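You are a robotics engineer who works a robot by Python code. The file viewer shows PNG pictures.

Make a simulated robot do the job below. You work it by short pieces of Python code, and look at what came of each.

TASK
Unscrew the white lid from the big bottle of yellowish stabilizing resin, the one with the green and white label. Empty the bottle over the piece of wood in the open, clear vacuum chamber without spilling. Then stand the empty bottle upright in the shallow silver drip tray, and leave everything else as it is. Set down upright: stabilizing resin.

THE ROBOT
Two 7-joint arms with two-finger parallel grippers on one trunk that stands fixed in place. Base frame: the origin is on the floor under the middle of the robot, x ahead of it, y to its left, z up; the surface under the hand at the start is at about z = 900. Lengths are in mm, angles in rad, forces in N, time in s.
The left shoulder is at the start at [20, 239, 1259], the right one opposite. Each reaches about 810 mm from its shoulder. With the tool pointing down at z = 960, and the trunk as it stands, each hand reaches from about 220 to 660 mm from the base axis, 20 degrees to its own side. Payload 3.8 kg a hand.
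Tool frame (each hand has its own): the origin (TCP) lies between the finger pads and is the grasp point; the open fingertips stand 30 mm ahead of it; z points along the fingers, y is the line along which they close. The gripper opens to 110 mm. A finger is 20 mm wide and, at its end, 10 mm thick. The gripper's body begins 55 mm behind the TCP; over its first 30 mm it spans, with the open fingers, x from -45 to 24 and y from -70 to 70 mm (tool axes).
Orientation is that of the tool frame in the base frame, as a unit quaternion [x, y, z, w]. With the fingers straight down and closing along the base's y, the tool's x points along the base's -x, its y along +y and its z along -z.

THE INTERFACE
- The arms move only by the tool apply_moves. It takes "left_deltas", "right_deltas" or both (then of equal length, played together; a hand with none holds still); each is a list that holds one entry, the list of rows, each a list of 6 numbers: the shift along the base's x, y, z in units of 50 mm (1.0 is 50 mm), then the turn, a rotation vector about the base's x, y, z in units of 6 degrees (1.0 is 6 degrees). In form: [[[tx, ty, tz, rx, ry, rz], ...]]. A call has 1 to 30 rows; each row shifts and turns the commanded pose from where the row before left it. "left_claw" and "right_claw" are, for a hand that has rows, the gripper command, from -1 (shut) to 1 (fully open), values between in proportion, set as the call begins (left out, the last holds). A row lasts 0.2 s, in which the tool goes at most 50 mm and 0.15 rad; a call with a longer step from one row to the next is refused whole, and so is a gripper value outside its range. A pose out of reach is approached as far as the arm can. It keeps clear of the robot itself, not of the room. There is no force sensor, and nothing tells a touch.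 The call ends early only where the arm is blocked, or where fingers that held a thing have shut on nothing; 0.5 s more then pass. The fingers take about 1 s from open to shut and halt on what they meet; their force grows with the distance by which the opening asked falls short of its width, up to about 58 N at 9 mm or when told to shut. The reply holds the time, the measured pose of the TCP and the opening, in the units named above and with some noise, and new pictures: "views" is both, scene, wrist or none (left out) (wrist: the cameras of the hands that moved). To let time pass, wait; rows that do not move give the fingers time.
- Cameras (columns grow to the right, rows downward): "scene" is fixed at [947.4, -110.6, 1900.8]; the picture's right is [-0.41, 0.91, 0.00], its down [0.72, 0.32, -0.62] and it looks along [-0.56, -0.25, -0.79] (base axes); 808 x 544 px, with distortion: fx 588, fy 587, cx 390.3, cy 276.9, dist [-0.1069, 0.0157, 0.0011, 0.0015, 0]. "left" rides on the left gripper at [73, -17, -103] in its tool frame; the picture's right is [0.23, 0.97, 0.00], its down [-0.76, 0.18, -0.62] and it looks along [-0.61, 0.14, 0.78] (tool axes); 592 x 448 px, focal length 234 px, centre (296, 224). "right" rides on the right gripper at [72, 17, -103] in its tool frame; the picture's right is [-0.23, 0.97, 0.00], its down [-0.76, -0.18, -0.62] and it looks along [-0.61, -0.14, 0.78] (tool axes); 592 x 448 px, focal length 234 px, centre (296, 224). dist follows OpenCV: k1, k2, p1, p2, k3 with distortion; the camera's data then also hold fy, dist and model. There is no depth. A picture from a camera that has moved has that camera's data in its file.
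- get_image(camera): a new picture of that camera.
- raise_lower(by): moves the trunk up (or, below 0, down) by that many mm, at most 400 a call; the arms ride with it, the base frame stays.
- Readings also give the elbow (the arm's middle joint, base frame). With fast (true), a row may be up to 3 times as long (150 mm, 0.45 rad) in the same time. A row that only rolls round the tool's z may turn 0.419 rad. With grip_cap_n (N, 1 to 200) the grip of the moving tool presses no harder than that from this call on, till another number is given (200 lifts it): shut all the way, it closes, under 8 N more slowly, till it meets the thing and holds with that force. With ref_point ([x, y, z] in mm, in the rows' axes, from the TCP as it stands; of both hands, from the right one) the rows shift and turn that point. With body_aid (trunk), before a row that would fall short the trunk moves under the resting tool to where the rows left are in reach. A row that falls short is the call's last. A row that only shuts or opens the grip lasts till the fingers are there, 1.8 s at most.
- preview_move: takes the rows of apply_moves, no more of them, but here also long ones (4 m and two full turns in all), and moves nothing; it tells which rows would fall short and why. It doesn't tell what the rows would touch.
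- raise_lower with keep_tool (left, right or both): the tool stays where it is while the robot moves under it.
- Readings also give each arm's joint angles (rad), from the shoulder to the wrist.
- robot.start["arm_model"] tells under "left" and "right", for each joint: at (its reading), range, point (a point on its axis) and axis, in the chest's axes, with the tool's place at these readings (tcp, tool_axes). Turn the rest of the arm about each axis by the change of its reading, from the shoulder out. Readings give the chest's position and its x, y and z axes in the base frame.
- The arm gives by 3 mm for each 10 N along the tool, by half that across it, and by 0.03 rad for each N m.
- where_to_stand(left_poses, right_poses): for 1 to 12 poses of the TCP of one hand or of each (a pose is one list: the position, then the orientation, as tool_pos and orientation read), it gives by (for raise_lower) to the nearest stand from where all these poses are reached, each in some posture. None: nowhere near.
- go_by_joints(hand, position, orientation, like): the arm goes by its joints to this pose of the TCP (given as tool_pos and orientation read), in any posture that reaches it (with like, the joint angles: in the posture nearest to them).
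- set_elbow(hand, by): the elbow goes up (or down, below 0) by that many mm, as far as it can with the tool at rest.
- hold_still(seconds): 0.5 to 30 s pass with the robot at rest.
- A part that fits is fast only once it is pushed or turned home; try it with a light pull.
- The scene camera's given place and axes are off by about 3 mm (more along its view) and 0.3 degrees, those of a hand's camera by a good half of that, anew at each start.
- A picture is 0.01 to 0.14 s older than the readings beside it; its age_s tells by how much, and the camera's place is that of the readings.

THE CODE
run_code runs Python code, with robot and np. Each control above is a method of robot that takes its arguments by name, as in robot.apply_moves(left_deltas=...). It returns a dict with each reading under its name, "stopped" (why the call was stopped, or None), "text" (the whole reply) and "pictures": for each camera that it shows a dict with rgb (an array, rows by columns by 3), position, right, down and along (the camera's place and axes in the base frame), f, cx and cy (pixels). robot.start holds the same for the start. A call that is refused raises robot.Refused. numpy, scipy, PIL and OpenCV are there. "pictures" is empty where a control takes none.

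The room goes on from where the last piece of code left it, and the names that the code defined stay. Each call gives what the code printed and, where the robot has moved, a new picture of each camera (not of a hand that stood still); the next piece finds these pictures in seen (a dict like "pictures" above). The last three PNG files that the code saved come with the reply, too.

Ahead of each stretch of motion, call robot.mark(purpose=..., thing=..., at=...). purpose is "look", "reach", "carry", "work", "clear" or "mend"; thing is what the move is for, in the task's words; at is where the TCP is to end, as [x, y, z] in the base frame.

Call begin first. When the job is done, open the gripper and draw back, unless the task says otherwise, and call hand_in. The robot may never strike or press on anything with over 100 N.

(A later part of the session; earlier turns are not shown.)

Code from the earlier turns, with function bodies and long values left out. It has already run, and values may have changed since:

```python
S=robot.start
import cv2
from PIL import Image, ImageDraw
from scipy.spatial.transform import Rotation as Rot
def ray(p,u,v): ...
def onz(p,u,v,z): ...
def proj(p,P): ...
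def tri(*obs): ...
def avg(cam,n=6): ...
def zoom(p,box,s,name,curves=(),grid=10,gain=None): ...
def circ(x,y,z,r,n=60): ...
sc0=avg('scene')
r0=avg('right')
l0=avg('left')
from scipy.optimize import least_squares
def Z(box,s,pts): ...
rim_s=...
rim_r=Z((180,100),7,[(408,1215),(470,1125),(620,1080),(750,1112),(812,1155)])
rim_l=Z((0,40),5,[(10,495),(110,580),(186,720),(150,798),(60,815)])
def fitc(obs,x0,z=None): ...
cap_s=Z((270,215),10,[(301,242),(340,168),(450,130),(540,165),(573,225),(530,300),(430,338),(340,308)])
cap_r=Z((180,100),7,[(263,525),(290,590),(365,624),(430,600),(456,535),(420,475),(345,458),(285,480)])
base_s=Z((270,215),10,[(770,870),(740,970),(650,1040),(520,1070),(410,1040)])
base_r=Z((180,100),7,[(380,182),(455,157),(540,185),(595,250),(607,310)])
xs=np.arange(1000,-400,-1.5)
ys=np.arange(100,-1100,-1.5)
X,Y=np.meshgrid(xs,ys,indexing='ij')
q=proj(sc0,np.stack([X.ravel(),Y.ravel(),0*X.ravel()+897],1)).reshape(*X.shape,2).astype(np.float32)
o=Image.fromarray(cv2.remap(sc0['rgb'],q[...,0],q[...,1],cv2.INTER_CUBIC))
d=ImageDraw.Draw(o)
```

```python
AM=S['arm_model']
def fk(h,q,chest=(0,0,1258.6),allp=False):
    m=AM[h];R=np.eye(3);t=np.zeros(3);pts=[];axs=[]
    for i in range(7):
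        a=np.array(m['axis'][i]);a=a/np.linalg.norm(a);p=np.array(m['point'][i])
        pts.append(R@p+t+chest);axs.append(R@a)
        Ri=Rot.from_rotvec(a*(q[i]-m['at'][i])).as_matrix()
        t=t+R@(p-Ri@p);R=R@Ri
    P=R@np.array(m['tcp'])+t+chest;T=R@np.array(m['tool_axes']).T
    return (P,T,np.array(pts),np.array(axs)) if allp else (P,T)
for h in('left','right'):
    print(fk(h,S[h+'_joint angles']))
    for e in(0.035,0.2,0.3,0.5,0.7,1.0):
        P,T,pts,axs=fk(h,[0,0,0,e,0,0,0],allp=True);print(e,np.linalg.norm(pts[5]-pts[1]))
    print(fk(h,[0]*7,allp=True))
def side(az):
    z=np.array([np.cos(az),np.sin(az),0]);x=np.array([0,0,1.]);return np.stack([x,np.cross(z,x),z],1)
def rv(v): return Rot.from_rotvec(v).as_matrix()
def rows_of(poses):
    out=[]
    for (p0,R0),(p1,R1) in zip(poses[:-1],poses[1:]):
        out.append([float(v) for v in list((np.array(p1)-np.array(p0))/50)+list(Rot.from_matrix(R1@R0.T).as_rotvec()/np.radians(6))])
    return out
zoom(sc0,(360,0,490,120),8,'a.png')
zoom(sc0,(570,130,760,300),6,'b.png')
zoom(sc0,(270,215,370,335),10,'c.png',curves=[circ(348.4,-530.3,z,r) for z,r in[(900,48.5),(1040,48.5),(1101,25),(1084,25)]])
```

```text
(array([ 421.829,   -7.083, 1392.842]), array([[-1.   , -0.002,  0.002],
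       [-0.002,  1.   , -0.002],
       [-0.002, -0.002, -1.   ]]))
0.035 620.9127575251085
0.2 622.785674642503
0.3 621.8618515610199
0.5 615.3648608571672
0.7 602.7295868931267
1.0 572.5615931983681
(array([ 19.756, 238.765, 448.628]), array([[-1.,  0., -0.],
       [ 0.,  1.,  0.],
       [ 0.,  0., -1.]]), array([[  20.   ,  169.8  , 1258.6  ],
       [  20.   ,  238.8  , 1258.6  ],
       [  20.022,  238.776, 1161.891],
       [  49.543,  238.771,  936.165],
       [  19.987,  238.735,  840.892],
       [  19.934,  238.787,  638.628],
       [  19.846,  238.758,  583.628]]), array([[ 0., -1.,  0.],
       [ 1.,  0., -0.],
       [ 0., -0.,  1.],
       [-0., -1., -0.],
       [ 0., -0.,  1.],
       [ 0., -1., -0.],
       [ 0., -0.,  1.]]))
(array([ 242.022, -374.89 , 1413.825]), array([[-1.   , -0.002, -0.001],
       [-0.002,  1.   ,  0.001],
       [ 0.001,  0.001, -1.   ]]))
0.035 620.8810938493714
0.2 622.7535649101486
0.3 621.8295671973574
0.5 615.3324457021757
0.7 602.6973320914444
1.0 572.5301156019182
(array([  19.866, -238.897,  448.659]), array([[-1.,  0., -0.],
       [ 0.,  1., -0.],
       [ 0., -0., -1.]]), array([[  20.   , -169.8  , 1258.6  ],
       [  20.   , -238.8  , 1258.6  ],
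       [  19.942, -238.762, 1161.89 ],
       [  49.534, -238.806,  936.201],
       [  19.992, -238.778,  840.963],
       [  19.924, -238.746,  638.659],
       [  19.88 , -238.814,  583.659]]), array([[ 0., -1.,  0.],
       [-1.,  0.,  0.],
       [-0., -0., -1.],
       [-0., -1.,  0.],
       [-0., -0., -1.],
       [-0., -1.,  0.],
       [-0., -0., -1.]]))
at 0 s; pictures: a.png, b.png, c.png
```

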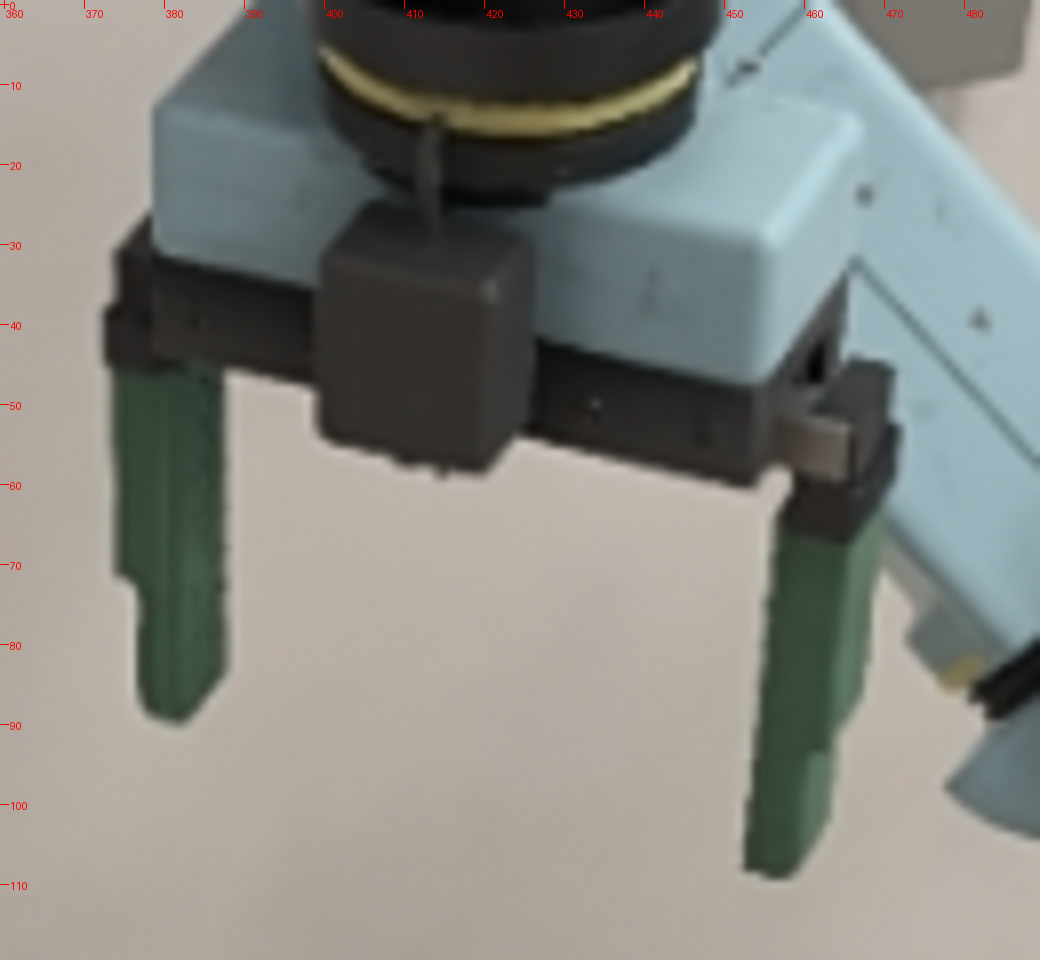

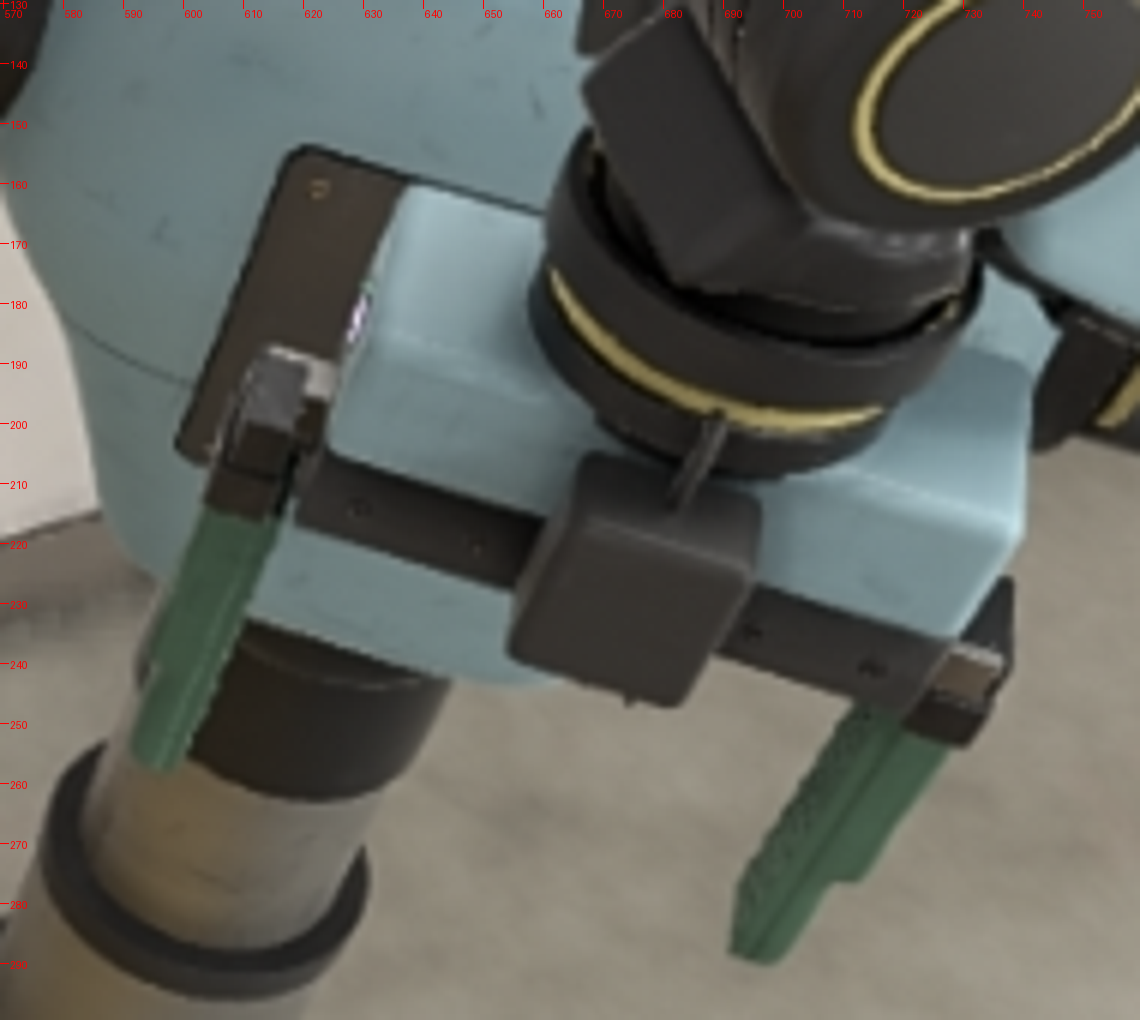

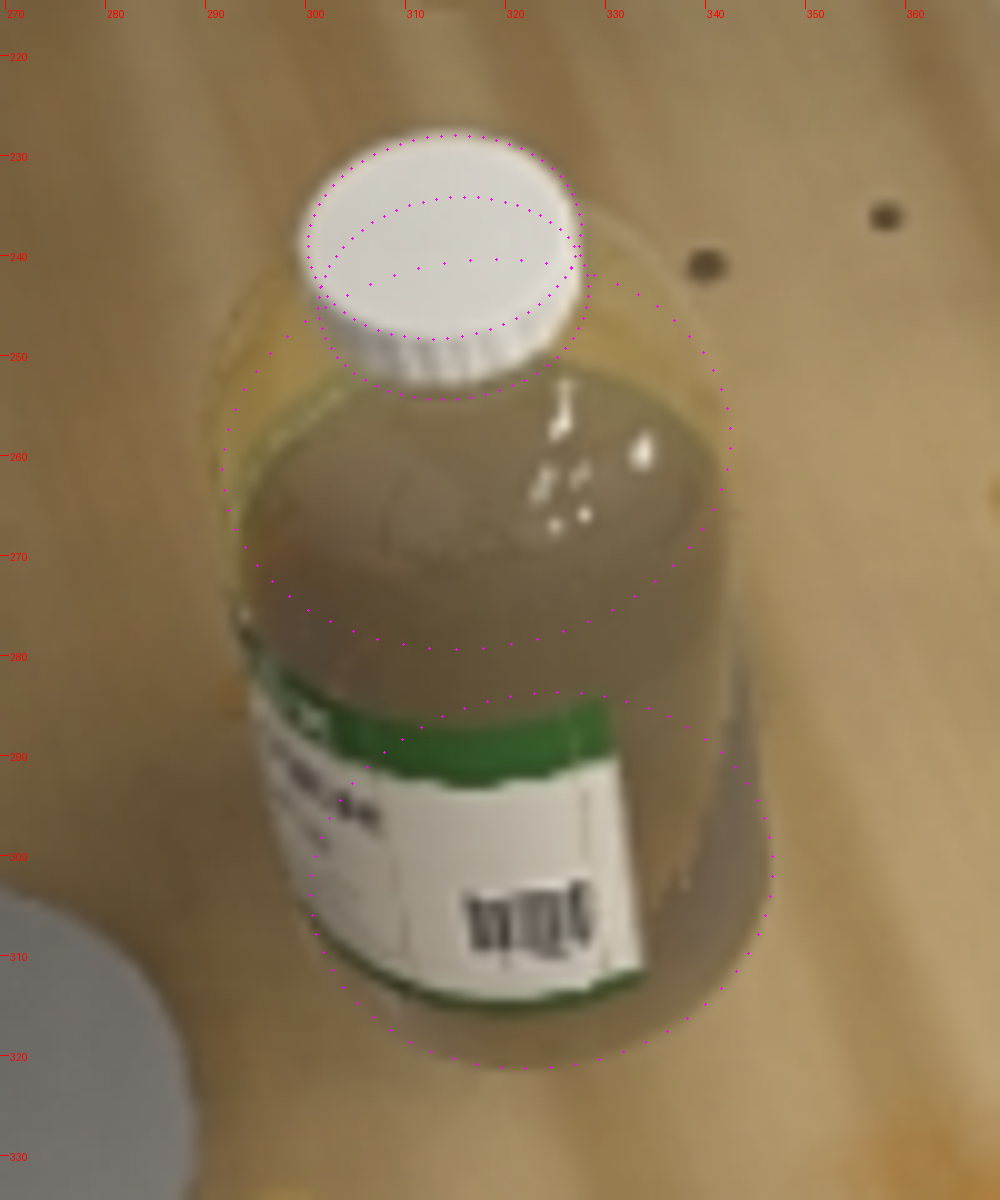

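```python
def ik(h,P,T,q0,chest=(0,0,1258.6),it=60,null=0.0):
    q=np.array(q0,float);rg=np.array(AM[h]['range']);mid=rg.mean(1);hw=(rg[:,1]-rg[:,0])/2
    for k in range(it):
        p,t,pts,axs=fk(h,q,chest,True)
        e=np.r_[(P-p)/300,Rot.from_matrix(T@t.T).as_rotvec()]
        J=np.vstack([np.cross(axs,p-pts).T/300,axs.T])
        Jp=J.T@np.linalg.inv(J@J.T+1e-3*np.eye(6))
        dq=Jp@e
        if null and k<it-8:
            s=(q-mid)/hw; dq+=(np.eye(7)-Jp@J)@(-null*s**5/hw)
        n=np.abs(dq).max()
        if n>.3:dq*=.3/n
        q=np.clip(q+dq,rg[:,0],rg[:,1])
        if n<1e-4:break
    p,t,pts,axs=fk(h,q,chest,True)
    return q,np.linalg.norm(P-p),np.linalg.norm(Rot.from_matrix(T@t.T).as_rotvec()),pts[3]
rng=np.random.default_rng(0)
def sols(h,P,T,n=40,chest=(0,0,1258.6)):
    rg=np.array(AM[h]['range']);out=[]
    for i in range(n):
        q,e,er,el=ik(h,np.array(P,float),T,rng.uniform(rg[:,0],rg[:,1]),chest,it=80,null=.5)
        if e<1 and er<.01 and all(np.abs(q-o[0]).max()>.5 for o in out): out.append((q,el))
    for q,el in out: print('  ',q,el.round())
B=np.array([348.4,-530.3])
flip=np.diag([-1,-1,1.])
for nm,T in(('camup',side(np.radians(-45))),('camdown',side(np.radians(-45))@flip)):
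    print(nm);sols('right',[*B,990],T,25)
def cur(r,h): return np.array(r[h+'_tool_pos'],float),Rot.from_quat(r[h+'_orientation']).as_matrix()
pr=robot.preview_move(right_deltas=[rows_of([cur(S,'right'),([281,-463,1000],side(np.radians(-45)))])]);print(pr)
pr=robot.preview_move(right_deltas=[rows_of([cur(S,'right'),([281,-463,1000],side(np.radians(-45))@flip)])]);print(pr)
```

```text
camup
   [ 1.264 -0.313  2.277  2.075 -2.278  1.307 -2.074] [ 313. -161. 1146.]
   [-0.449  0.379  0.292  2.075 -0.969 -0.738 -1.756] [ -83. -366.  979.]
   [ 0.075 -0.377  0.965  2.074 -2.528  0.345 -0.865] [  60. -143.  952.]
   [ 0.449  1.42  -1.378  2.075 -0.631 -1.655 -0.89 ] [  59. -553. 1191.]
   [-0.167  1.349 -0.683  2.075 -0.708 -1.568 -1.001] [  28. -549. 1167.]
   [-0.436  0.34   0.316  2.075  2.179  0.701  1.348] [ -82. -355.  974.]
   [2.889 1.819 2.563 2.075 2.416 1.544 2.115] [  20. -547. 1160.]
   [ 0.45   1.42  -1.379  2.075  2.511  1.655  2.252] [  59. -553. 1191.]
   [ 0.032 -0.348  0.916  2.075  0.507 -0.318  2.418] [  48. -151.  948.]
   [ 1.336 -0.249  2.36   2.075  0.827 -1.382  1.   ] [ 324. -179. 1164.]
camdown
   [ 2.898  1.817  2.552  2.075  2.418  1.547 -1.024] [  21. -548. 1161.]
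   [-0.427  0.314  0.33   2.075 -0.958 -0.678  1.321] [ -80. -348.  971.]
   [-0.048  1.375 -0.824  2.075 -0.688 -1.592  2.17 ] [  36. -551. 1174.]
   [ 1.3   -0.284  2.317  2.075  0.846 -1.343 -2.106] [ 319. -169. 1155.]
   [ 2.904  1.815  2.544  2.075 -0.723 -1.549  2.119] [  22. -548. 1161.]
   [ 0.573  1.422 -1.514  2.075 -0.619 -1.667  2.268] [  63. -553. 1195.]
   [-0.526  0.707  0.105  2.075  2.19   1.034 -1.491] [ -77. -451. 1034.]
   [ 1.299 -0.285  2.316  2.075 -2.294  1.342  1.036] [ 318. -169. 1154.]
{'stopped': None, 'text': 'right hand would fall short: row 1 (row 1: joint 4, 7 at its end (1 is at the shoulder); short by 224.0 mm and 1.361 rad; another posture of the arm reaches the last pose; with body_aid the robot looks for a place from which the rows are in reach)', 'right hand would fall short': 'row 1 (row 1: joint 4, 7 at its end (1 is at the shoulder); short by 224.0 mm and 1.361 rad; another posture of the arm reaches the last pose; with body_aid the robot looks for a place from which the rows are in reach)', 'pictures': {}}
{'stopped': None, 'text': 'right hand would fall short: row 1 (row 1: joint 4 at its end (1 is at the shoulder); short by 273.0 mm and 1.1 rad; another posture of the arm reaches the last pose; with body_aid the robot looks for a place from which the rows are in reach)', 'right hand would fall short': 'row 1 (row 1: joint 4 at its end (1 is at the shoulder); short by 273.0 mm and 1.1 rad; another posture of the arm reaches the last pose; with body_aid the robot looks for a place from which the rows are in reach)', 'pictures': {}}
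at 0 s; pictures: scene
```

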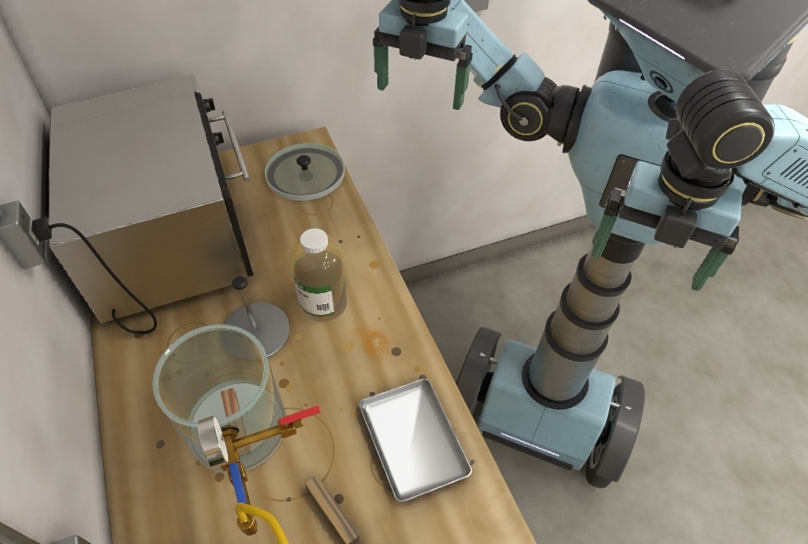

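```python
def xy(u,w): return np.array([(u+w),(u-w)])/np.sqrt(2)
def uw(p): return np.array([p[0]+p[1],p[0]-p[1]])/np.sqrt(2)
def down(az):
    x=np.array([np.cos(az),np.sin(az),0]);z=np.array([0,0,-1.]);return np.stack([x,np.cross(z,x),z],1)
def pq(P,T): return [float(v) for v in list(P)+list(Rot.from_matrix(T).as_quat())]
rad=np.radians
for uv in [(326,127),(400,270),(443.5,360),(483,432),(535,543)]: print('edge',uw(onz(sc0,*uv,899)))
for uv in Z((340,360),7,[(350,205),(760,440),(660,908),(255,620)]): print('tray',uw(onz(sc0,*uv,914)))
for (u,w) in[(55,490),(383,490)]:
  for tilt in(8,12,16,20,25):
    c=xy(u,w);d=c-[20,239];az=np.arctan2(d[1],d[0]);ax=np.array([np.sin(az),-np.cos(az),0])
    T=rv(ax*rad(tilt))@down(az)
    P=np.r_[c,906]-30*T[:,2]
    print(u,w,tilt,P,robot.where_to_stand(left_poses=[pq(P,T)])['text'])
for az in(10,20,30):
    T=side(rad(az));G=np.r_[B,1015]
    pr=robot.preview_move(right_deltas=[rows_of([cur(S,'right'),(G-110*T[:,2],T),(G,T)])]);print(az,pr['text'])
```

```text
edge [-693.907  443.813]
edge [-152.581  439.874]
edge [ 87.909 443.593]
edge [250.867 438.074]
edge [457.455 444.417]
tray [115.723 567.187]
tray [216.39  493.122]
tray [318.6   565.356]
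tray [215.363 630.815]
55 490 8 [ 383.053 -304.12   935.708] by: None
55 490 12 [ 381.907 -302.406  935.344] by: None
55 490 16 [ 380.778 -300.717  934.838] by: None
55 490 20 [ 379.671 -299.061  934.191] by: None
55 490 25 [ 378.327 -297.051  933.189] by: None
383 490 8 [613.61  -73.714 935.708] by: None
383 490 12 [611.786 -72.753 935.344] by: None
383 490 16 [609.988 -71.806 934.838] by: None
383 490 20 [608.226 -70.878 934.191] by: None
383 490 25 [606.087 -69.751 933.189] by: -100.0
10 every row is in reach
20 every row is in reach
30 every row is in reach
at 0 s; pictures: scene
```

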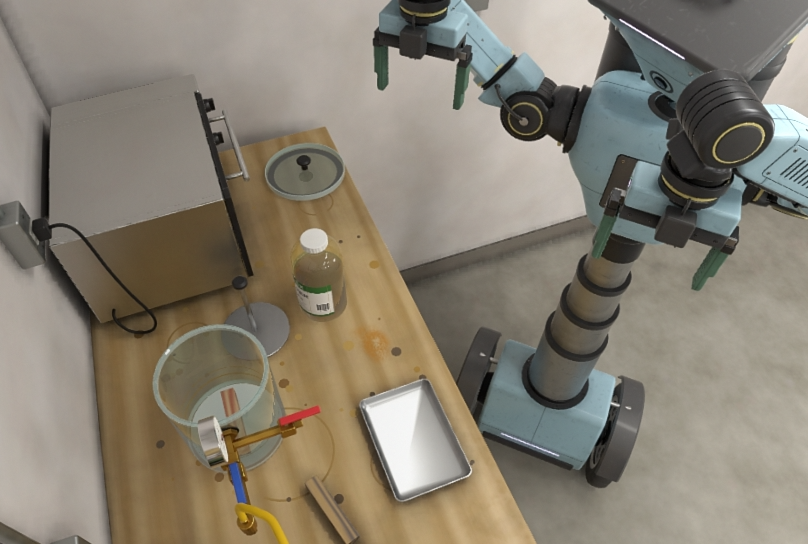

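```python
import time
def lidpose(u,w,tilt,az,z=906,inward=True):
    c=xy(u,w);ax=np.array([np.sin(az),-np.cos(az),0])
    T=rv(ax*rad(tilt))@down(az+(np.pi if inward else 0))
    return np.r_[c,z]-24*T[:,2],T
t0=time.time()
L0=cur(S,'left')
for dz in(0,60,120):
  for u in(375,):
    for tilt in(15,20,25,30,35,40):
        best=None
        for w in range(470,570,10):
            P,T=lidpose(u,w,tilt,rad(-45),906+dz,False)
            pr=robot.preview_move(left_deltas=[rows_of([L0,([470,0,1150],down(rad(-80))),(P,T)])])
            if 'every' in pr['text']: best=w
            else: break
        print(dz,u,tilt,best,pr['text'][:170])
for x in(380,420,460,500,540):
    best=None
    for y in range(40,-240,-20):
        pr=robot.preview_move(left_deltas=[rows_of([L0,([x,y,1140],down(rad(-120)))])])
        if 'every' in pr['text']: best=y
        else: break
    print(x,best,pr['text'][:170])
print(time.time()-t0)
```

```text
0 375 15 470 left hand would fall short: row 2 (row 2: joint 2 at its end (1 is at the shoulder); short by 7.0 mm and 0.017 rad; the last pose is in reach with the trunk moved by -50.
0 375 20 490 left hand would fall short: row 2 (row 2: the arm would meet the robot's body; short by 13.0 mm and 0.035 rad; the last pose is in reach with the trunk moved by -50.0 mm;
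0 375 25 500 left hand would fall short: row 2 (row 2: the arm is stretched; short by 5.0 mm and 0.017 rad; the last pose is in reach with the trunk moved by -50.0 mm; with body_aid t
0 375 30 520 left hand would fall short: row 2 (row 2: the arm is stretched; short by 13.0 mm and 0.035 rad; the last pose is in reach with the trunk moved by -50.0 mm; with body_aid 
0 375 35 530 left hand would fall short: row 2 (row 2: the arm is stretched; short by 10.0 mm and 0.035 rad; the last pose is in reach with the trunk moved by -50.0 mm; with body_aid 
0 375 40 540 left hand would fall short: row 2 (row 2: the arm is stretched; short by 7.0 mm and 0.017 rad; the last pose is in reach with the trunk moved by -50.0 mm; with body_aid t
60 375 15 480 left hand would fall short: row 2 (row 2: the arm is stretched; short by 5.0 mm and 0.017 rad; the last pose is in reach with the trunk moved by -50.0 mm; with body_aid t
60 375 20 500 left hand would fall short: row 2 (row 2: joint 2 at its end (1 is at the shoulder); short by 10.0 mm and 0.017 rad; the last pose is in reach with the trunk moved by -50
60 375 25 520 left hand would fall short: row 2 (row 2: joint 2 at its end (1 is at the shoulder); short by 16.0 mm and 0.052 rad; the last pose is in reach with the trunk moved by -10
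60 375 30 530 left hand would fall short: row 2 (row 2: the arm is stretched; short by 8.0 mm and 0.017 rad; the last pose is in reach with the trunk moved by -50.0 mm; with body_aid t
60 375 35 550 left hand would fall short: row 2 (row 2: joint 2 at its end (1 is at the shoulder); short by 18.0 mm and 0.052 rad; the last pose is in reach with the trunk moved by -10
60 375 40 560 every row is in reach
120 375 15 490 left hand would fall short: row 2 (row 2: the arm is stretched; short by 11.0 mm and 0.035 rad; no clear posture reaches the last pose from here; it does with the tool tu
120 375 20 510 left hand would fall short: row 2 (row 2: joint 2 at its end (1 is at the shoulder); short by 15.0 mm and 0.052 rad; no clear posture reaches the last pose from here; it 
120 375 25 520 left hand would fall short: row 2 (row 2: joint 2 at its end (1 is at the shoulder); short by 5.0 mm and 0.017 rad; the last pose is in reach with the trunk moved by -50.
120 375 30 540 left hand would fall short: row 2 (row 2: joint 2 at its end (1 is at the shoulder); short by 11.0 mm and 0.035 rad; no clear posture reaches the last pose from here; it 
120 375 35 560 every row is in reach
120 375 40 560 every row is in reach
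380 -200 left hand would fall short: row 1 (row 1: joint 2 at its end (1 is at the shoulder); short by 26.0 mm and 0.07 rad; no clear posture reaches the last pose from here; it d
420 -180 left hand would fall short: row 1 (row 1: joint 2 at its end (1 is at the shoulder); short by 17.0 mm and 0.052 rad; no clear posture reaches the last pose from here; it 
460 -160 left hand would fall short: row 1 (row 1: joint 2 at its end (1 is at the shoulder); short by 18.0 mm and 0.052 rad; no clear posture reaches the last pose from here; it 
500 -140 left hand would fall short: row 1 (row 1: joint 2 at its end (1 is at the shoulder); short by 32.0 mm and 0.105 rad; no clear posture reaches the last pose from here; it 
540 -80 left hand would fall short: row 1 (row 1: joint 2 at its end (1 is at the shoulder); short by 8.0 mm and 0.035 rad; the last pose is in reach with the trunk moved by 50.0
15.13455867767334
at 0 s; pictures: scene
```

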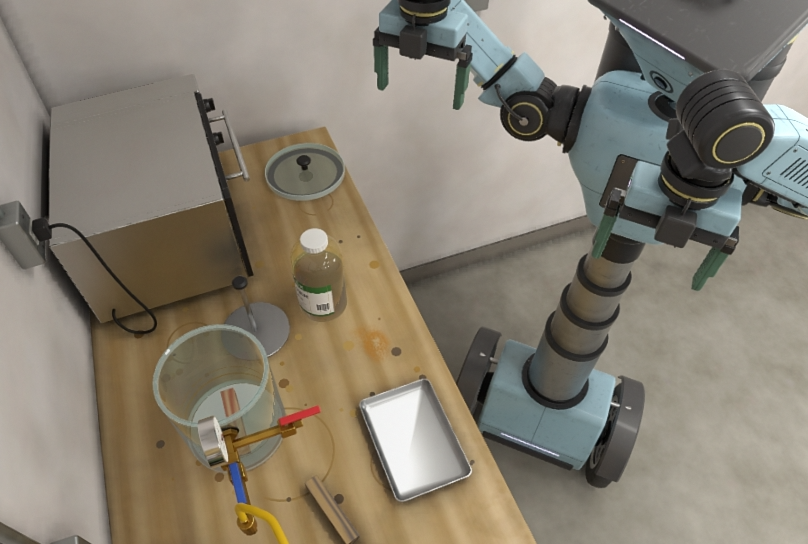

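```python
def boxpts(x,y,z,st=8):
    g=[np.linspace(a,b,max(2,int((b-a)/st)+1)) for a,b in(x,y,z)]
    P=np.stack(np.meshgrid(*g,indexing='ij'),-1).reshape(-1,3)
    m=np.zeros(len(P),bool)
    for i in range(3): m|=(P[:,i]==g[i][0])|(P[:,i]==g[i][-1])
    return P[m]
def handpts(h,op=110):
    s=17 if h=='right' else -17
    return np.vstack([boxpts((-10,10),(op/2,op/2+15),(-55,30)),boxpts((-10,10),(-op/2-15,-op/2),(-55,30)),boxpts((-30,30),(-72,72),(-120,-55)),boxpts((-68,-30),(-22,22),(-125,-65)),boxpts((30,95),(s-22,s+22),(-128,-85))]+[circ(0,0,z,48,24) for z in range(-235,-119,12)])
def sd_cyl(P,c,r,z0,z1):
    a=np.linalg.norm(P[:,:2]-c,axis=1)-r;b=np.maximum(z0-P[:,2],P[:,2]-z1)
    return np.hypot(np.maximum(a,0),np.maximum(b,0))+np.minimum(np.maximum(a,b),0)
def sd_box(P,u,w,z):
    Q=np.c_[uw(P.T).T,P[:,2]];lo=np.array([u[0],w[0],z[0]]);hi=np.array([u[1],w[1],z[1]])
    d=np.maximum(lo-Q,Q-hi);return np.linalg.norm(np.maximum(d,0),axis=1)+np.minimum(d.max(1),0)
C=np.array([658.,-547.]);ZR=1097
def sd_tube(P):
    a=np.abs(np.linalg.norm(P[:,:2]-C,axis=1)-87)-4;b=P[:,2]-ZR
    return np.hypot(np.maximum(a,0),np.maximum(b,0))+np.minimum(np.maximum(a,b),0)
OB={'table':lambda P:sd_box(P,(-700,900),(442,1100),(0,900)),'oven':lambda P:sd_box(P,(-690,-235),(742,1080),(900,1155)),'handle':lambda P:sd_box(P,(-600,-288),(698,745),(1128,1146)),
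'plunger':lambda P:sd_cyl(P,[468,-624],14,900,1072),'chamber':sd_tube,'valve':lambda P:sd_box(P,(175,203),(705,860),(1045,1090)),'gauge':lambda P:sd_box(P,(178,248),(850,885),(1060,1172)),
'tray':lambda P:sd_box(P,(115,319),(492,632),(900,915)),'chlid':lambda P:sd_cyl(P,[23,-757],105,900,950),'bottle':lambda P:np.minimum(sd_cyl(P,B,49,900,1070),sd_cyl(P,B,26,900,1102))}
def clear(h,poses,pts=None,skip=()):
    pts=handpts(h) if pts is None else pts;out={}
    for k,f in OB.items():
        if k in skip: continue
        d=[f(pts@T.T+P).min() for P,T in poses];out[k]=(round(min(d)),int(np.argmin(d)))
    return out
def ease(n,r=3):
    v=np.array([min(1,(i+1)/(r+1),(n-i)/(r+1)) for i in range(n)]);v=np.sin(v*np.pi/2)**1.5
    return np.r_[0,np.cumsum(v)/v.sum()]
def bez(cp,s):
    cp=[np.array(c,float) for c in cp];t=np.linspace(0,1,400)
    from math import comb
    n=len(cp)-1;P=sum(comb(n,i)*((1-t)**(n-i)*t**i)[:,None]*cp[i] for i in range(n+1))
    L=np.r_[0,np.cumsum(np.linalg.norm(np.diff(P,axis=0),axis=1))]
    return np.stack([np.interp(np.array(s)*L[-1],L,P[:,i]) for i in range(3)],-1)
def slerp(R0,R1,s): return rv(Rot.from_matrix(R1@R0.T).as_rotvec()*s)@R0
def path(cp,R0,R1,n,r=3):
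    s=ease(n,r);return [(p,slerp(R0,R1,k)) for p,k in zip(bez(cp,s),s)]
def chk(rows):
    a=np.array(rows);return len(a),np.linalg.norm(a[:,:3],axis=1).max()*50,np.linalg.norm(a[:,3:],axis=1).max()*rad(6)
def track(h,poses,q,chest=(0,0,1258.6),every=4):
    for i,(P,T) in enumerate(poses):
        q,e,er,el=ik(h,np.array(P,float),T,q,chest,it=12,null=.02)
        if i%every==0 or i==len(poses)-1: print(i,q,round(e,1),round(er,3),el.round())
    return q
TG=side(rad(20));G=np.r_[B,1018];PG=G-105*TG[:,2]
P0,R0=cur(S,'right')
p1=path([P0,[235,-520,1300],PG+[-25,-12,70],PG],R0,TG,23,2)
rw=rows_of(p1);print(chk(rw),clear('right',p1));print(robot.preview_move(right_deltas=[rw+rows_of([(PG,TG),(G,TG),(G+[0,0,40],TG),([465,-125,1058],side(rad(40))),([555,-425,1120],side(rad(40))),([630,-515,1200],side(rad(40))@rv([0,0,rad(150)]))])])['text'])
q=track('right',p1,S['right_joint angles'])
```

```text
(23, np.float64(21.40997738127148), np.float64(0.13587899778337906)) {'table': (50, 23), 'oven': (89, 23), 'handle': (60, 17), 'plunger': (152, 20), 'chamber': (265, 18), 'valve': (371, 14), 'gauge': (425, 14), 'tray': (297, 23), 'chlid': (21, 23), 'bottle': (35, 19)}
right hand would fall short: row 26, 27 (row 26: joint 3, 7 at its end (1 is at the shoulder); short by 282.0 mm and 0.227 rad; another posture of the arm reaches the last pose; with body_aid the robot looks for a place from which the rows are in reach)
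0 [ 0.18   2.186  0.539  1.797 -0.721  2.007 -2.595] 0.2 0.001 [  10. -493. 1458.]
4 [ 0.383  1.921  0.29   1.772 -0.714  2.007 -2.343] 0.9 0.005 [   2. -539. 1379.]
8 [ 1.092  1.921 -0.662  1.731 -0.623  1.82  -2.259] 0.0 0.0 [ -52. -548. 1322.]
12 [ 1.18   2.079 -1.202  1.682 -0.36   1.53  -2.354] 0.0 0.0 [ -99. -534. 1319.]
16 [ 1.27   2.106 -1.669  1.64  -0.044  1.308 -2.421] 0.0 0.0 [-114. -531. 1297.]
20 [ 1.444  2.075 -2.136  1.63   0.349  1.115 -2.508] 0.0 0.0 [-115. -533. 1260.]
23 [ 1.608  2.061 -2.4    1.657  0.59   1.002 -2.574] 0.0 0.0 [-113. -533. 1232.]
at 0 s; pictures: scene
```

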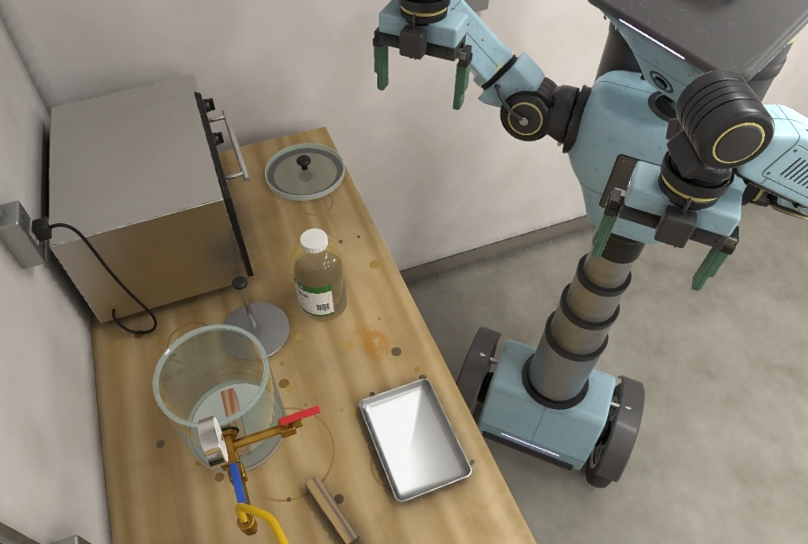

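```python
def manifold(h,P,T,q,chest=(0,0,1258.6),step=.25):
    P=np.array(P,float);q,e,er,el=ik(h,P,T,q,chest,it=100);res=[(q,el)]
    if e>1 or er>.01: print('  fail',q,e,er);return
    for sg in(1,-1):
        qq=q.copy();prev=None;lst=[]
        for k in range(14):
            p,t,pts,axs=fk(h,qq,chest,True);J=np.vstack([np.cross(axs,p-pts).T/300,axs.T]);n=np.linalg.svd(J)[2][-1]
            if prev is None:n=n*sg
            elif n@prev<0:n=-n
            prev=n;q2,e,er,el=ik(h,P,T,qq+step*n,chest)
            if e>1 or er>.01 or np.abs(q2-qq).max()<.03:break
            qq=q2;lst.append((qq,el))
        res=res+lst if sg==1 else lst[::-1]+res
    for a,b in res[::2]: print('  ',a,b.round())
qn=[0.2,1.0,-.5,1.8,0,1,-2]
for nm,P,T in[('PG',PG,TG),('G',G,TG),('mid',[400,-330,1058],side(rad(30))),('U',[465,-125,1058],side(rad(40))),('pre',[555,-425,1120],side(rad(40))),('pour',[630,-515,1200],side(rad(40))@rv([0,0,rad(150)])),('tray',[552,-244,1020],side(rad(30)))]:
    print(nm);manifold('right',P,T,qn)
```

```text
PG
   [-1.152  0.841  0.749  1.656  0.053  0.891 -2.169] [-154. -492. 1158.]
   [-0.961  0.701  0.81   1.656 -0.29   0.916 -1.904] [-159. -463. 1109.]
   [-0.765  0.564  0.903  1.656 -0.623  1.016 -1.658] [-147. -431. 1058.]
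   [-0.546  0.43   1.031  1.656 -0.929  1.193 -1.457] [-114. -396. 1009.]
   [-0.301  0.318  1.195  1.656 -1.197  1.431 -1.32 ] [ -58. -366.  971.]
   [-0.039  0.245  1.385  1.656 -1.439  1.705 -1.25 ] [  13. -345.  953.]
   [ 0.229  0.222  1.584  1.656 -1.678  1.985 -1.246] [  89. -339.  959.]
G
   [-1.152  1.184  0.546  1.693  0.59   0.729 -2.574] [ -68. -543. 1192.]
   [-1.023  1.093  0.53   1.693  0.379  0.676 -2.419] [ -82. -532. 1167.]
   [-0.865  0.956  0.548  1.693  0.022  0.642 -2.145] [ -96. -511. 1127.]
   [-0.728  0.822  0.595  1.693 -0.34   0.67  -1.866] [-100. -486. 1088.]
   [-0.582  0.676  0.67   1.693 -0.693  0.766 -1.609] [ -93. -455. 1045.]
   [-0.409  0.513  0.781  1.693 -1.018  0.942 -1.407] [ -68. -415. 1002.]
   [-0.202  0.35   0.935  1.693 -1.297  1.188 -1.284] [ -22. -372.  966.]
   [ 0.032  0.214  1.123  1.693 -1.54   1.467 -1.24 ] [  43. -333.  950.]
   [ 0.282  0.126  1.334  1.693 -1.772  1.747 -1.264] [ 115. -308.  957.]
mid
   [-0.632  1.172  0.138  2.147  0.856  0.239 -3.002] [ -28. -537. 1143.]
   [-0.605  1.095  0.162  2.147  0.519  0.186 -2.697] [ -38. -528. 1124.]
   [-0.584  1.038  0.18   2.147  0.157  0.165 -2.359] [ -44. -519. 1110.]
   [-0.566  0.987  0.197  2.147 -0.205  0.166 -2.019] [ -48. -511. 1097.]
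   [-0.544  0.928  0.217  2.147 -0.567  0.19  -1.682] [ -53. -501. 1083.]
   [-0.511  0.84   0.248  2.147 -0.927  0.257 -1.359] [ -58. -484. 1062.]
   [-0.446  0.673  0.312  2.147 -1.255  0.423 -1.103] [ -61. -447. 1024.]
   [-0.331  0.419  0.424  2.147 -1.484  0.709 -0.995] [ -49. -381.  976.]
   [-0.18   0.151  0.574  2.147 -1.64   1.035 -0.991] [ -12. -303.  943.]
U
   [ 0.167  0.68  -0.517  2.1    0.551 -0.252 -3.002] [  89. -430. 1007.]
   [ 0.219  0.742 -0.599  2.1    0.289 -0.22  -2.692] [  98. -444. 1021.]
   [ 0.28   0.8   -0.69   2.1   -0.029 -0.209 -2.327] [ 108. -457. 1036.]
   [ 0.353  0.855 -0.792  2.1   -0.344 -0.224 -1.965] [ 118. -468. 1052.]
   [ 0.462  0.914 -0.936  2.1   -0.637 -0.271 -1.613] [ 132. -479. 1073.]
   [ 0.642  0.974 -1.162  2.1   -0.865 -0.361 -1.305] [ 151. -490. 1103.]
   [ 0.896  1.011 -1.47   2.1   -0.994 -0.485 -1.081] [ 175. -496. 1138.]
   [ 1.182  1.    -1.812  2.1   -1.051 -0.625 -0.918] [ 201. -495. 1177.]
   [ 1.461  0.93  -2.157  2.1   -1.065 -0.787 -0.778] [ 229. -482. 1219.]
   [ 1.702  0.783 -2.481  2.1   -1.044 -0.987 -0.632] [ 262. -453. 1267.]
pre
   [ 1.91   1.181 -2.537  1.382  0.93   0.856 -2.419] [ 158. -531. 1282.]
   [ 1.684  1.259 -2.182  1.382  0.719  0.769 -2.308] [ 143. -538. 1255.]
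   [ 1.42   1.295 -1.821  1.382  0.536  0.715 -2.199] [ 133. -541. 1234.]
   [ 1.145  1.3   -1.461  1.382  0.36   0.681 -2.088] [ 126. -542. 1214.]
   [ 0.881  1.278 -1.108  1.382  0.166  0.659 -1.96 ] [ 120. -540. 1193.]
   [ 0.65   1.225 -0.774  1.382 -0.068  0.655 -1.802] [ 115. -535. 1169.]
   [ 0.479  1.134 -0.472  1.382 -0.354  0.68  -1.612] [ 112. -525. 1139.]
   [ 0.383  1.002 -0.207  1.382 -0.677  0.755 -1.413] [ 114. -507. 1104.]
   [ 0.359  0.829  0.037  1.381 -1.006  0.895 -1.243] [ 124. -477. 1066.]
   [ 0.401  0.627  0.274  1.381 -1.316  1.097 -1.139] [ 146. -434. 1034.]
   [ 0.5    0.421  0.513  1.381 -1.6    1.335 -1.11 ] [ 181. -384. 1018.]
   [ 0.641  0.239  0.76   1.381 -1.874  1.575 -1.151] [ 222. -335. 1024.]
   [ 0.813  0.101  1.014  1.381 -2.155  1.788 -1.252] [ 262. -296. 1051.]
pour
   [ 1.719  0.861 -2.566  0.516  0.952  1.246  0.73 ] [ 244. -473. 1267.]
   [ 1.644  0.912 -2.231  0.516  0.657  1.191  0.786] [ 237. -479. 1256.]
   [ 1.539  0.945 -1.864  0.516  0.348  1.154  0.859] [ 232. -483. 1243.]
   [ 1.421  0.952 -1.495  0.516  0.043  1.14   0.939] [ 229. -484. 1229.]
   [ 1.307  0.934 -1.127  0.516 -0.265  1.148  1.021] [ 229. -482. 1215.]
   [ 1.211  0.892 -0.765  0.516 -0.581  1.18   1.098] [ 232. -477. 1202.]
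   [ 1.146  0.828 -0.409  0.515 -0.908  1.237  1.164] [ 238. -468. 1190.]
   [ 1.119  0.748 -0.063  0.515 -1.246  1.315  1.207] [ 247. -457. 1181.]
   [ 1.131  0.662  0.274  0.515 -1.592  1.407  1.222] [ 258. -443. 1178.]
   [ 1.177  0.581  0.602  0.515 -1.943  1.502  1.203] [ 270. -430. 1181.]
   [ 1.25   0.516  0.924  0.515 -2.3    1.585  1.152] [ 281. -418. 1191.]
tray
   [ 0.338  0.836 -0.617  1.721  0.728  0.039 -3.002] [ 119. -466. 1051.]
   [ 0.327  0.825 -0.598  1.721  0.394  0.031 -2.678] [ 117. -464. 1048.]
   [ 0.319  0.817 -0.583  1.721  0.036  0.029 -2.329] [ 116. -463. 1046.]
   [ 0.311  0.809 -0.568  1.721 -0.321  0.031 -1.979] [ 115. -461. 1043.]
   [ 0.302  0.798 -0.549  1.721 -0.68   0.037 -1.632] [ 114. -459. 1041.]
   [ 0.286  0.778 -0.516  1.721 -1.041  0.056 -1.289] [ 112. -455. 1036.]
   [ 0.24   0.712 -0.417  1.721 -1.396  0.131 -0.996] [ 106. -440. 1020.]
   [ 0.166  0.515 -0.18   1.721 -1.626  0.353 -0.941] [  96. -393.  984.]
   [ 0.152  0.25   0.076  1.721 -1.782  0.636 -1.021] [  96. -321.  955.]
   [ 0.206 -0.015  0.325  1.721 -1.93   0.915 -1.137] [ 113. -243.  949.]
at 0 s; pictures: none, as the robot has not moved
```

```python
q0=np.array(S['right_joint angles'])
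for az in(5,10,20):
    TG=side(rad(az));PG=G-100*TG[:,2]+[0,0,8]
    q1,e,er,el=ik('right',PG,TG,[-0.7,0.52,0.93,1.656,-0.72,1.06,-1.6]);print(az,q1,el)
    ps=[fk('right',q0+(q1-q0)*s) for s in ease(23,2)];ps[0]=(P0,R0)
    print(np.array([p for p,_ in ps[::4]]).round().tolist())
    rw=rows_of(ps);print(chk(rw),clear('right',ps))
    tail=[(PG,TG),(G,TG),(G+[0,0,40],TG),([465,-125,1058],side(rad(65))),([555,-425,1120],side(rad(40))),([630,-515,1200],side(rad(40))@rv([0,0,rad(150)]))]
    print(robot.preview_move(right_deltas=[rw+rows_of(tail)])['text'])
    track('right',ps,q0,every=12)
```

```text
5 [-0.779  0.346  0.919  1.96  -0.833  0.687 -1.513] [-174.87  -370.199 1035.952]
[[242.0, -374.0, 1415.0], [291.0, -374.0, 1354.0], [333.0, -375.0, 1288.0], [356.0, -395.0, 1226.0], [351.0, -441.0, 1156.0], [301.0, -505.0, 1073.0]]
(23, np.float64(34.90943335841023), np.float64(0.1640046050547641)) {'table': (58, 23), 'oven': (110, 22), 'handle': (81, 15), 'plunger': (117, 20), 'chamber': (179, 18), 'valve': (243, 15), 'gauge': (311, 16), 'tray': (237, 18), 'chlid': (72, 22), 'bottle': (-11, 20)}
every row is in reach
0 [ 0.18   2.186  0.539  1.797 -0.721  2.007 -2.595] 0.2 0.001 [  10. -493. 1458.]
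12 [ 0.016  1.037  0.618  1.883 -0.97   1.509 -1.866] 0.0 0.0 [  46. -525. 1110.]
23 [-0.55   0.199  1.057  1.96  -1.154  0.927 -1.298] 0.0 0.0 [-130. -328.  986.]
10 [-0.758  0.403  0.936  1.872 -0.789  0.808 -1.532] [-164.836 -387.2   1038.088]
[[242.0, -374.0, 1415.0], [289.0, -376.0, 1359.0], [330.0, -381.0, 1295.0], [352.0, -405.0, 1233.0], [348.0, -452.0, 1161.0], [300.0, -515.0, 1075.0]]
(23, np.float64(34.807793084521464), np.float64(0.16137284101742655)) {'table': (58, 23), 'oven': (99, 17), 'handle': (70, 16), 'plunger': (112, 20), 'chamber': (178, 18), 'valve': (249, 16), 'gauge': (312, 16), 'tray': (248, 18), 'chlid': (52, 23), 'bottle': (-6, 20)}
every row is in reach
0 [ 0.18   2.186  0.539  1.797 -0.721  2.007 -2.595] 0.2 0.001 [  10. -493. 1458.]
12 [ 0.046  1.07   0.611  1.837 -0.944  1.565 -1.876] 0.0 0.0 [  51. -530. 1120.]
23 [-0.524  0.262  1.075  1.872 -1.104  1.038 -1.326] 0.0 0.0 [-120. -347.  988.]
20 [-0.708  0.533  0.94   1.68  -0.719  1.038 -1.571] [-139.534 -423.083 1045.525]
[[242.0, -374.0, 1415.0], [285.0, -381.0, 1367.0], [325.0, -395.0, 1309.0], [347.0, -425.0, 1247.0], [344.0, -474.0, 1171.0], [301.0, -534.0, 1079.0]]
(23, np.float64(34.47899495200035), np.float64(0.15562369476659593)) {'table': (58, 23), 'oven': (74, 17), 'handle': (46, 17), 'plunger': (101, 20), 'chamber': (177, 18), 'valve': (259, 16), 'gauge': (315, 16), 'tray': (271, 18), 'chlid': (29, 23), 'bottle': (4, 20)}
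every row is in reach
0 [ 0.18   2.186  0.539  1.797 -0.721  2.007 -2.595] 0.2 0.001 [  10. -493. 1458.]
12 [ 0.112  1.145  0.573  1.736 -0.899  1.67  -1.898] 0.0 0.0 [  58. -539. 1144.]
23 [-0.472  0.399  1.077  1.68  -1.021  1.244 -1.381] 0.0 0.0 [ -98. -388.  997.]
at 0 s; pictures: scene
```

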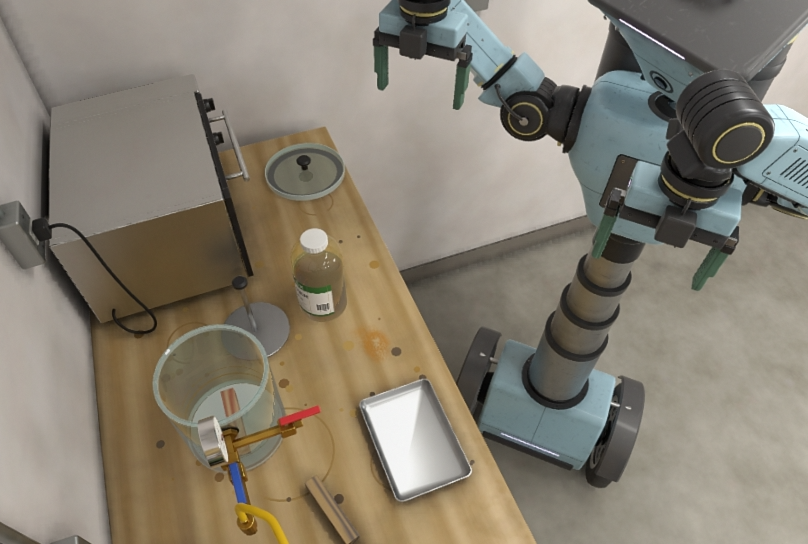

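```python
TG=side(rad(15));PG=G-100*TG[:,2]+[0,0,8]
q1,e,er,el=ik('right',PG,TG,[-0.7,0.52,0.93,1.656,-0.72,1.06,-1.6])
ss=ease(26,2);pj=[fk('right',q0+(q1-q0)*s) for s in ss];pj[0]=(P0,R0);pj[-1]=(PG,TG)
cands={}
for k in(0.0,0.3,0.5):
    ps=[]
    for s,(p,T) in zip(ss,pj):
        st=P0+(PG-P0)*s;kk=k*(1.5-s)
        ps.append((np.array([st[0]+kk*(p[0]-st[0]),p[1],p[2]]),Rot.from_matrix(T).as_matrix()))
    cands[k]=ps
    rw=rows_of(ps);print(k,chk(rw),clear('right',ps))
    tail=[(PG,TG),(G,TG),([465,-125,1058],side(rad(60))),([555,-425,1120],side(rad(40))),([630,-515,1200],side(rad(40))@rv([0,0,rad(150)]))]
    print(robot.preview_move(right_deltas=[rw+rows_of(tail)])['text'])
    track('right',ps,q0,every=9)
```

```text
0.0 (26, np.float64(24.730713417713403), np.float64(0.13906961592433395)) {'table': (58, 26), 'oven': (96, 26), 'handle': (101, 21), 'plunger': (151, 23), 'chamber': (253, 21), 'valve': (338, 19), 'gauge': (409, 19), 'tray': (288, 26), 'chlid': (36, 26), 'bottle': (8, 23)}
every row is in reach
0 [ 0.18   2.186  0.539  1.797 -0.721  2.007 -2.595] 0.2 0.001 [  10. -493. 1458.]
9 [ 0.356  1.214  0.655  1.996 -0.812  2.007 -1.824] 1.7 0.009 [  75. -547. 1177.]
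18 [-0.119  0.543  1.172  1.952 -1.029  1.817 -1.478] 0.0 0.0 [   0. -429.  997.]
26 [-0.244  0.223  1.25   1.779 -1.308  1.408 -1.24 ] 0.0 0.0 [ -45. -338.  957.]
0.3 (26, np.float64(24.924493064941302), np.float64(0.13906961592433395)) {'table': (58, 26), 'oven': (96, 26), 'handle': (90, 20), 'plunger': (143, 23), 'chamber': (239, 21), 'valve': (318, 18), 'gauge': (387, 18), 'tray': (288, 25), 'chlid': (36, 26), 'bottle': (3, 23)}
every row is in reach
0 [ 0.18   2.186  0.539  1.797 -0.721  2.007 -2.595] 0.2 0.001 [  10. -493. 1458.]
9 [ 0.437  1.259  0.488  1.932 -0.858  1.959 -1.906] 0.0 0.0 [  80. -550. 1192.]
18 [-0.102  0.575  1.098  1.921 -1.058  1.764 -1.505] 0.0 0.0 [   7. -436. 1002.]
26 [-0.268  0.231  1.233  1.779 -1.286  1.382 -1.248] 0.0 0.0 [ -52. -340.  960.]
0.5 (26, np.float64(25.331677127744467), np.float64(0.13906961592433395)) {'table': (58, 26), 'oven': (96, 26), 'handle': (83, 20), 'plunger': (138, 23), 'chamber': (229, 21), 'valve': (304, 18), 'gauge': (372, 18), 'tray': (286, 23), 'chlid': (36, 26), 'bottle': (2, 22)}
every row is in reach
0 [ 0.18   2.186  0.539  1.797 -0.721  2.007 -2.595] 0.2 0.001 [  10. -493. 1458.]
9 [ 0.414  1.357  0.394  1.885 -0.846  1.86  -2.012] 0.0 0.0 [  68. -556. 1217.]
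18 [-0.131  0.618  1.041  1.897 -1.049  1.69  -1.545] 0.0 0.0 [   2. -446. 1011.]
26 [-0.322  0.251  1.196  1.779 -1.238  1.325 -1.267] 0.0 0.0 [ -67. -345.  965.]
at 0 s; pictures: scene
```

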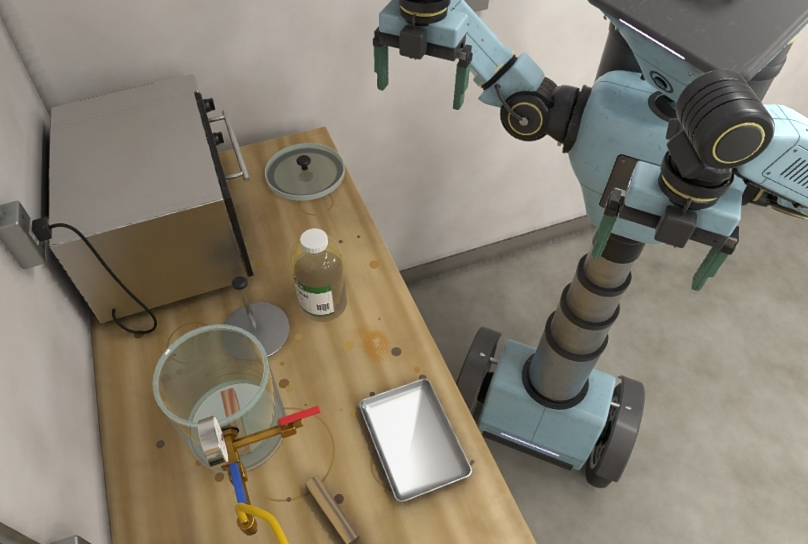

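```python
for k,cp in enumerate([[P0,[250,-400,1290],PG+[-25,0,110],PG],[P0,[250,-430,1290],PG+[-25,-5,100],PG],[P0,[250,-470,1290],PG+[-25,-5,90],PG]]):
    ps=[(p,Rot.from_matrix(T).as_matrix()) for p,(_,T) in zip(bez(cp,ss),pj)]
    cands[k]=ps
    rw=rows_of(ps);print(k,chk(rw),clear('right',ps))
    print(robot.preview_move(right_deltas=[rw+rows_of(tail)])['text'])
    track('right',ps,q0,every=9)
```

```text
0 (26, np.float64(17.827035384426075), np.float64(0.13906961592433395)) {'table': (58, 26), 'oven': (96, 26), 'handle': (74, 19), 'plunger': (151, 23), 'chamber': (261, 21), 'valve': (358, 17), 'gauge': (421, 18), 'tray': (288, 26), 'chlid': (36, 26), 'bottle': (26, 22)}
right hand would fall short: row 28 (row 28: joint 3, 7 at its end (1 is at the shoulder); short by 295.0 mm and 0.541 rad; another posture of the arm reaches the last pose; with body_aid the robot looks for a place from which the rows are in reach)
0 [ 0.18   2.186  0.539  1.797 -0.721  2.007 -2.595] 0.2 0.001 [  10. -493. 1458.]
9 [-0.025  1.252  0.933  1.893 -0.833  2.007 -2.048] 6.5 0.034 [  36. -552. 1180.]
18 [-0.335  0.68   1.16   1.713 -0.911  1.765 -1.74 ] 0.0 0.0 [ -46. -463. 1034.]
26 [-0.436  0.299  1.121  1.779 -1.127  1.206 -1.317] 0.0 0.0 [ -95. -359.  981.]
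1 (26, np.float64(17.829145838519143), np.float64(0.13906961592433395)) {'table': (58, 26), 'oven': (96, 26), 'handle': (71, 19), 'plunger': (151, 23), 'chamber': (261, 21), 'valve': (361, 17), 'gauge': (422, 18), 'tray': (288, 26), 'chlid': (36, 26), 'bottle': (27, 22)}
right hand would fall short: row 28 (row 28: joint 3, 7 at its end (1 is at the shoulder); short by 294.0 mm and 0.541 rad; another posture of the arm reaches the last pose; with body_aid the robot looks for a place from which the rows are in reach)
0 [ 0.18   2.186  0.539  1.797 -0.721  2.007 -2.595] 0.2 0.001 [  10. -493. 1458.]
9 [-0.063  1.276  0.964  1.849 -0.828  2.007 -2.083] 8.7 0.046 [  32. -554. 1187.]
18 [-0.365  0.705  1.158  1.69  -0.887  1.752 -1.763] 0.0 0.0 [ -50. -468. 1042.]
26 [-0.466  0.313  1.102  1.779 -1.096  1.176 -1.334] 0.0 0.0 [-102. -363.  986.]
2 (26, np.float64(17.926339033254994), np.float64(0.13906961592433395)) {'table': (58, 26), 'oven': (96, 26), 'handle': (67, 19), 'plunger': (152, 23), 'chamber': (262, 21), 'valve': (365, 17), 'gauge': (423, 18), 'tray': (288, 26), 'chlid': (36, 26), 'bottle': (29, 22)}
right hand would fall short: row 28 (row 28: joint 3, 7 at its end (1 is at the shoulder); short by 295.0 mm and 0.541 rad; another posture of the arm reaches the last pose; with body_aid the robot looks for a place from which the rows are in reach)
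0 [ 0.18   2.186  0.539  1.797 -0.721  2.007 -2.595] 0.2 0.001 [  10. -493. 1458.]
9 [-0.093  1.306  0.991  1.791 -0.823  2.007 -2.12 ] 12.4 0.065 [  30. -556. 1197.]
18 [-0.405  0.737  1.156  1.663 -0.855  1.733 -1.792] 0.0 0.0 [ -56. -476. 1051.]
26 [-0.505  0.332  1.077  1.779 -1.054  1.137 -1.357] 0.0 0.0 [-111. -368.  992.]
at 0 s; pictures: scene
```

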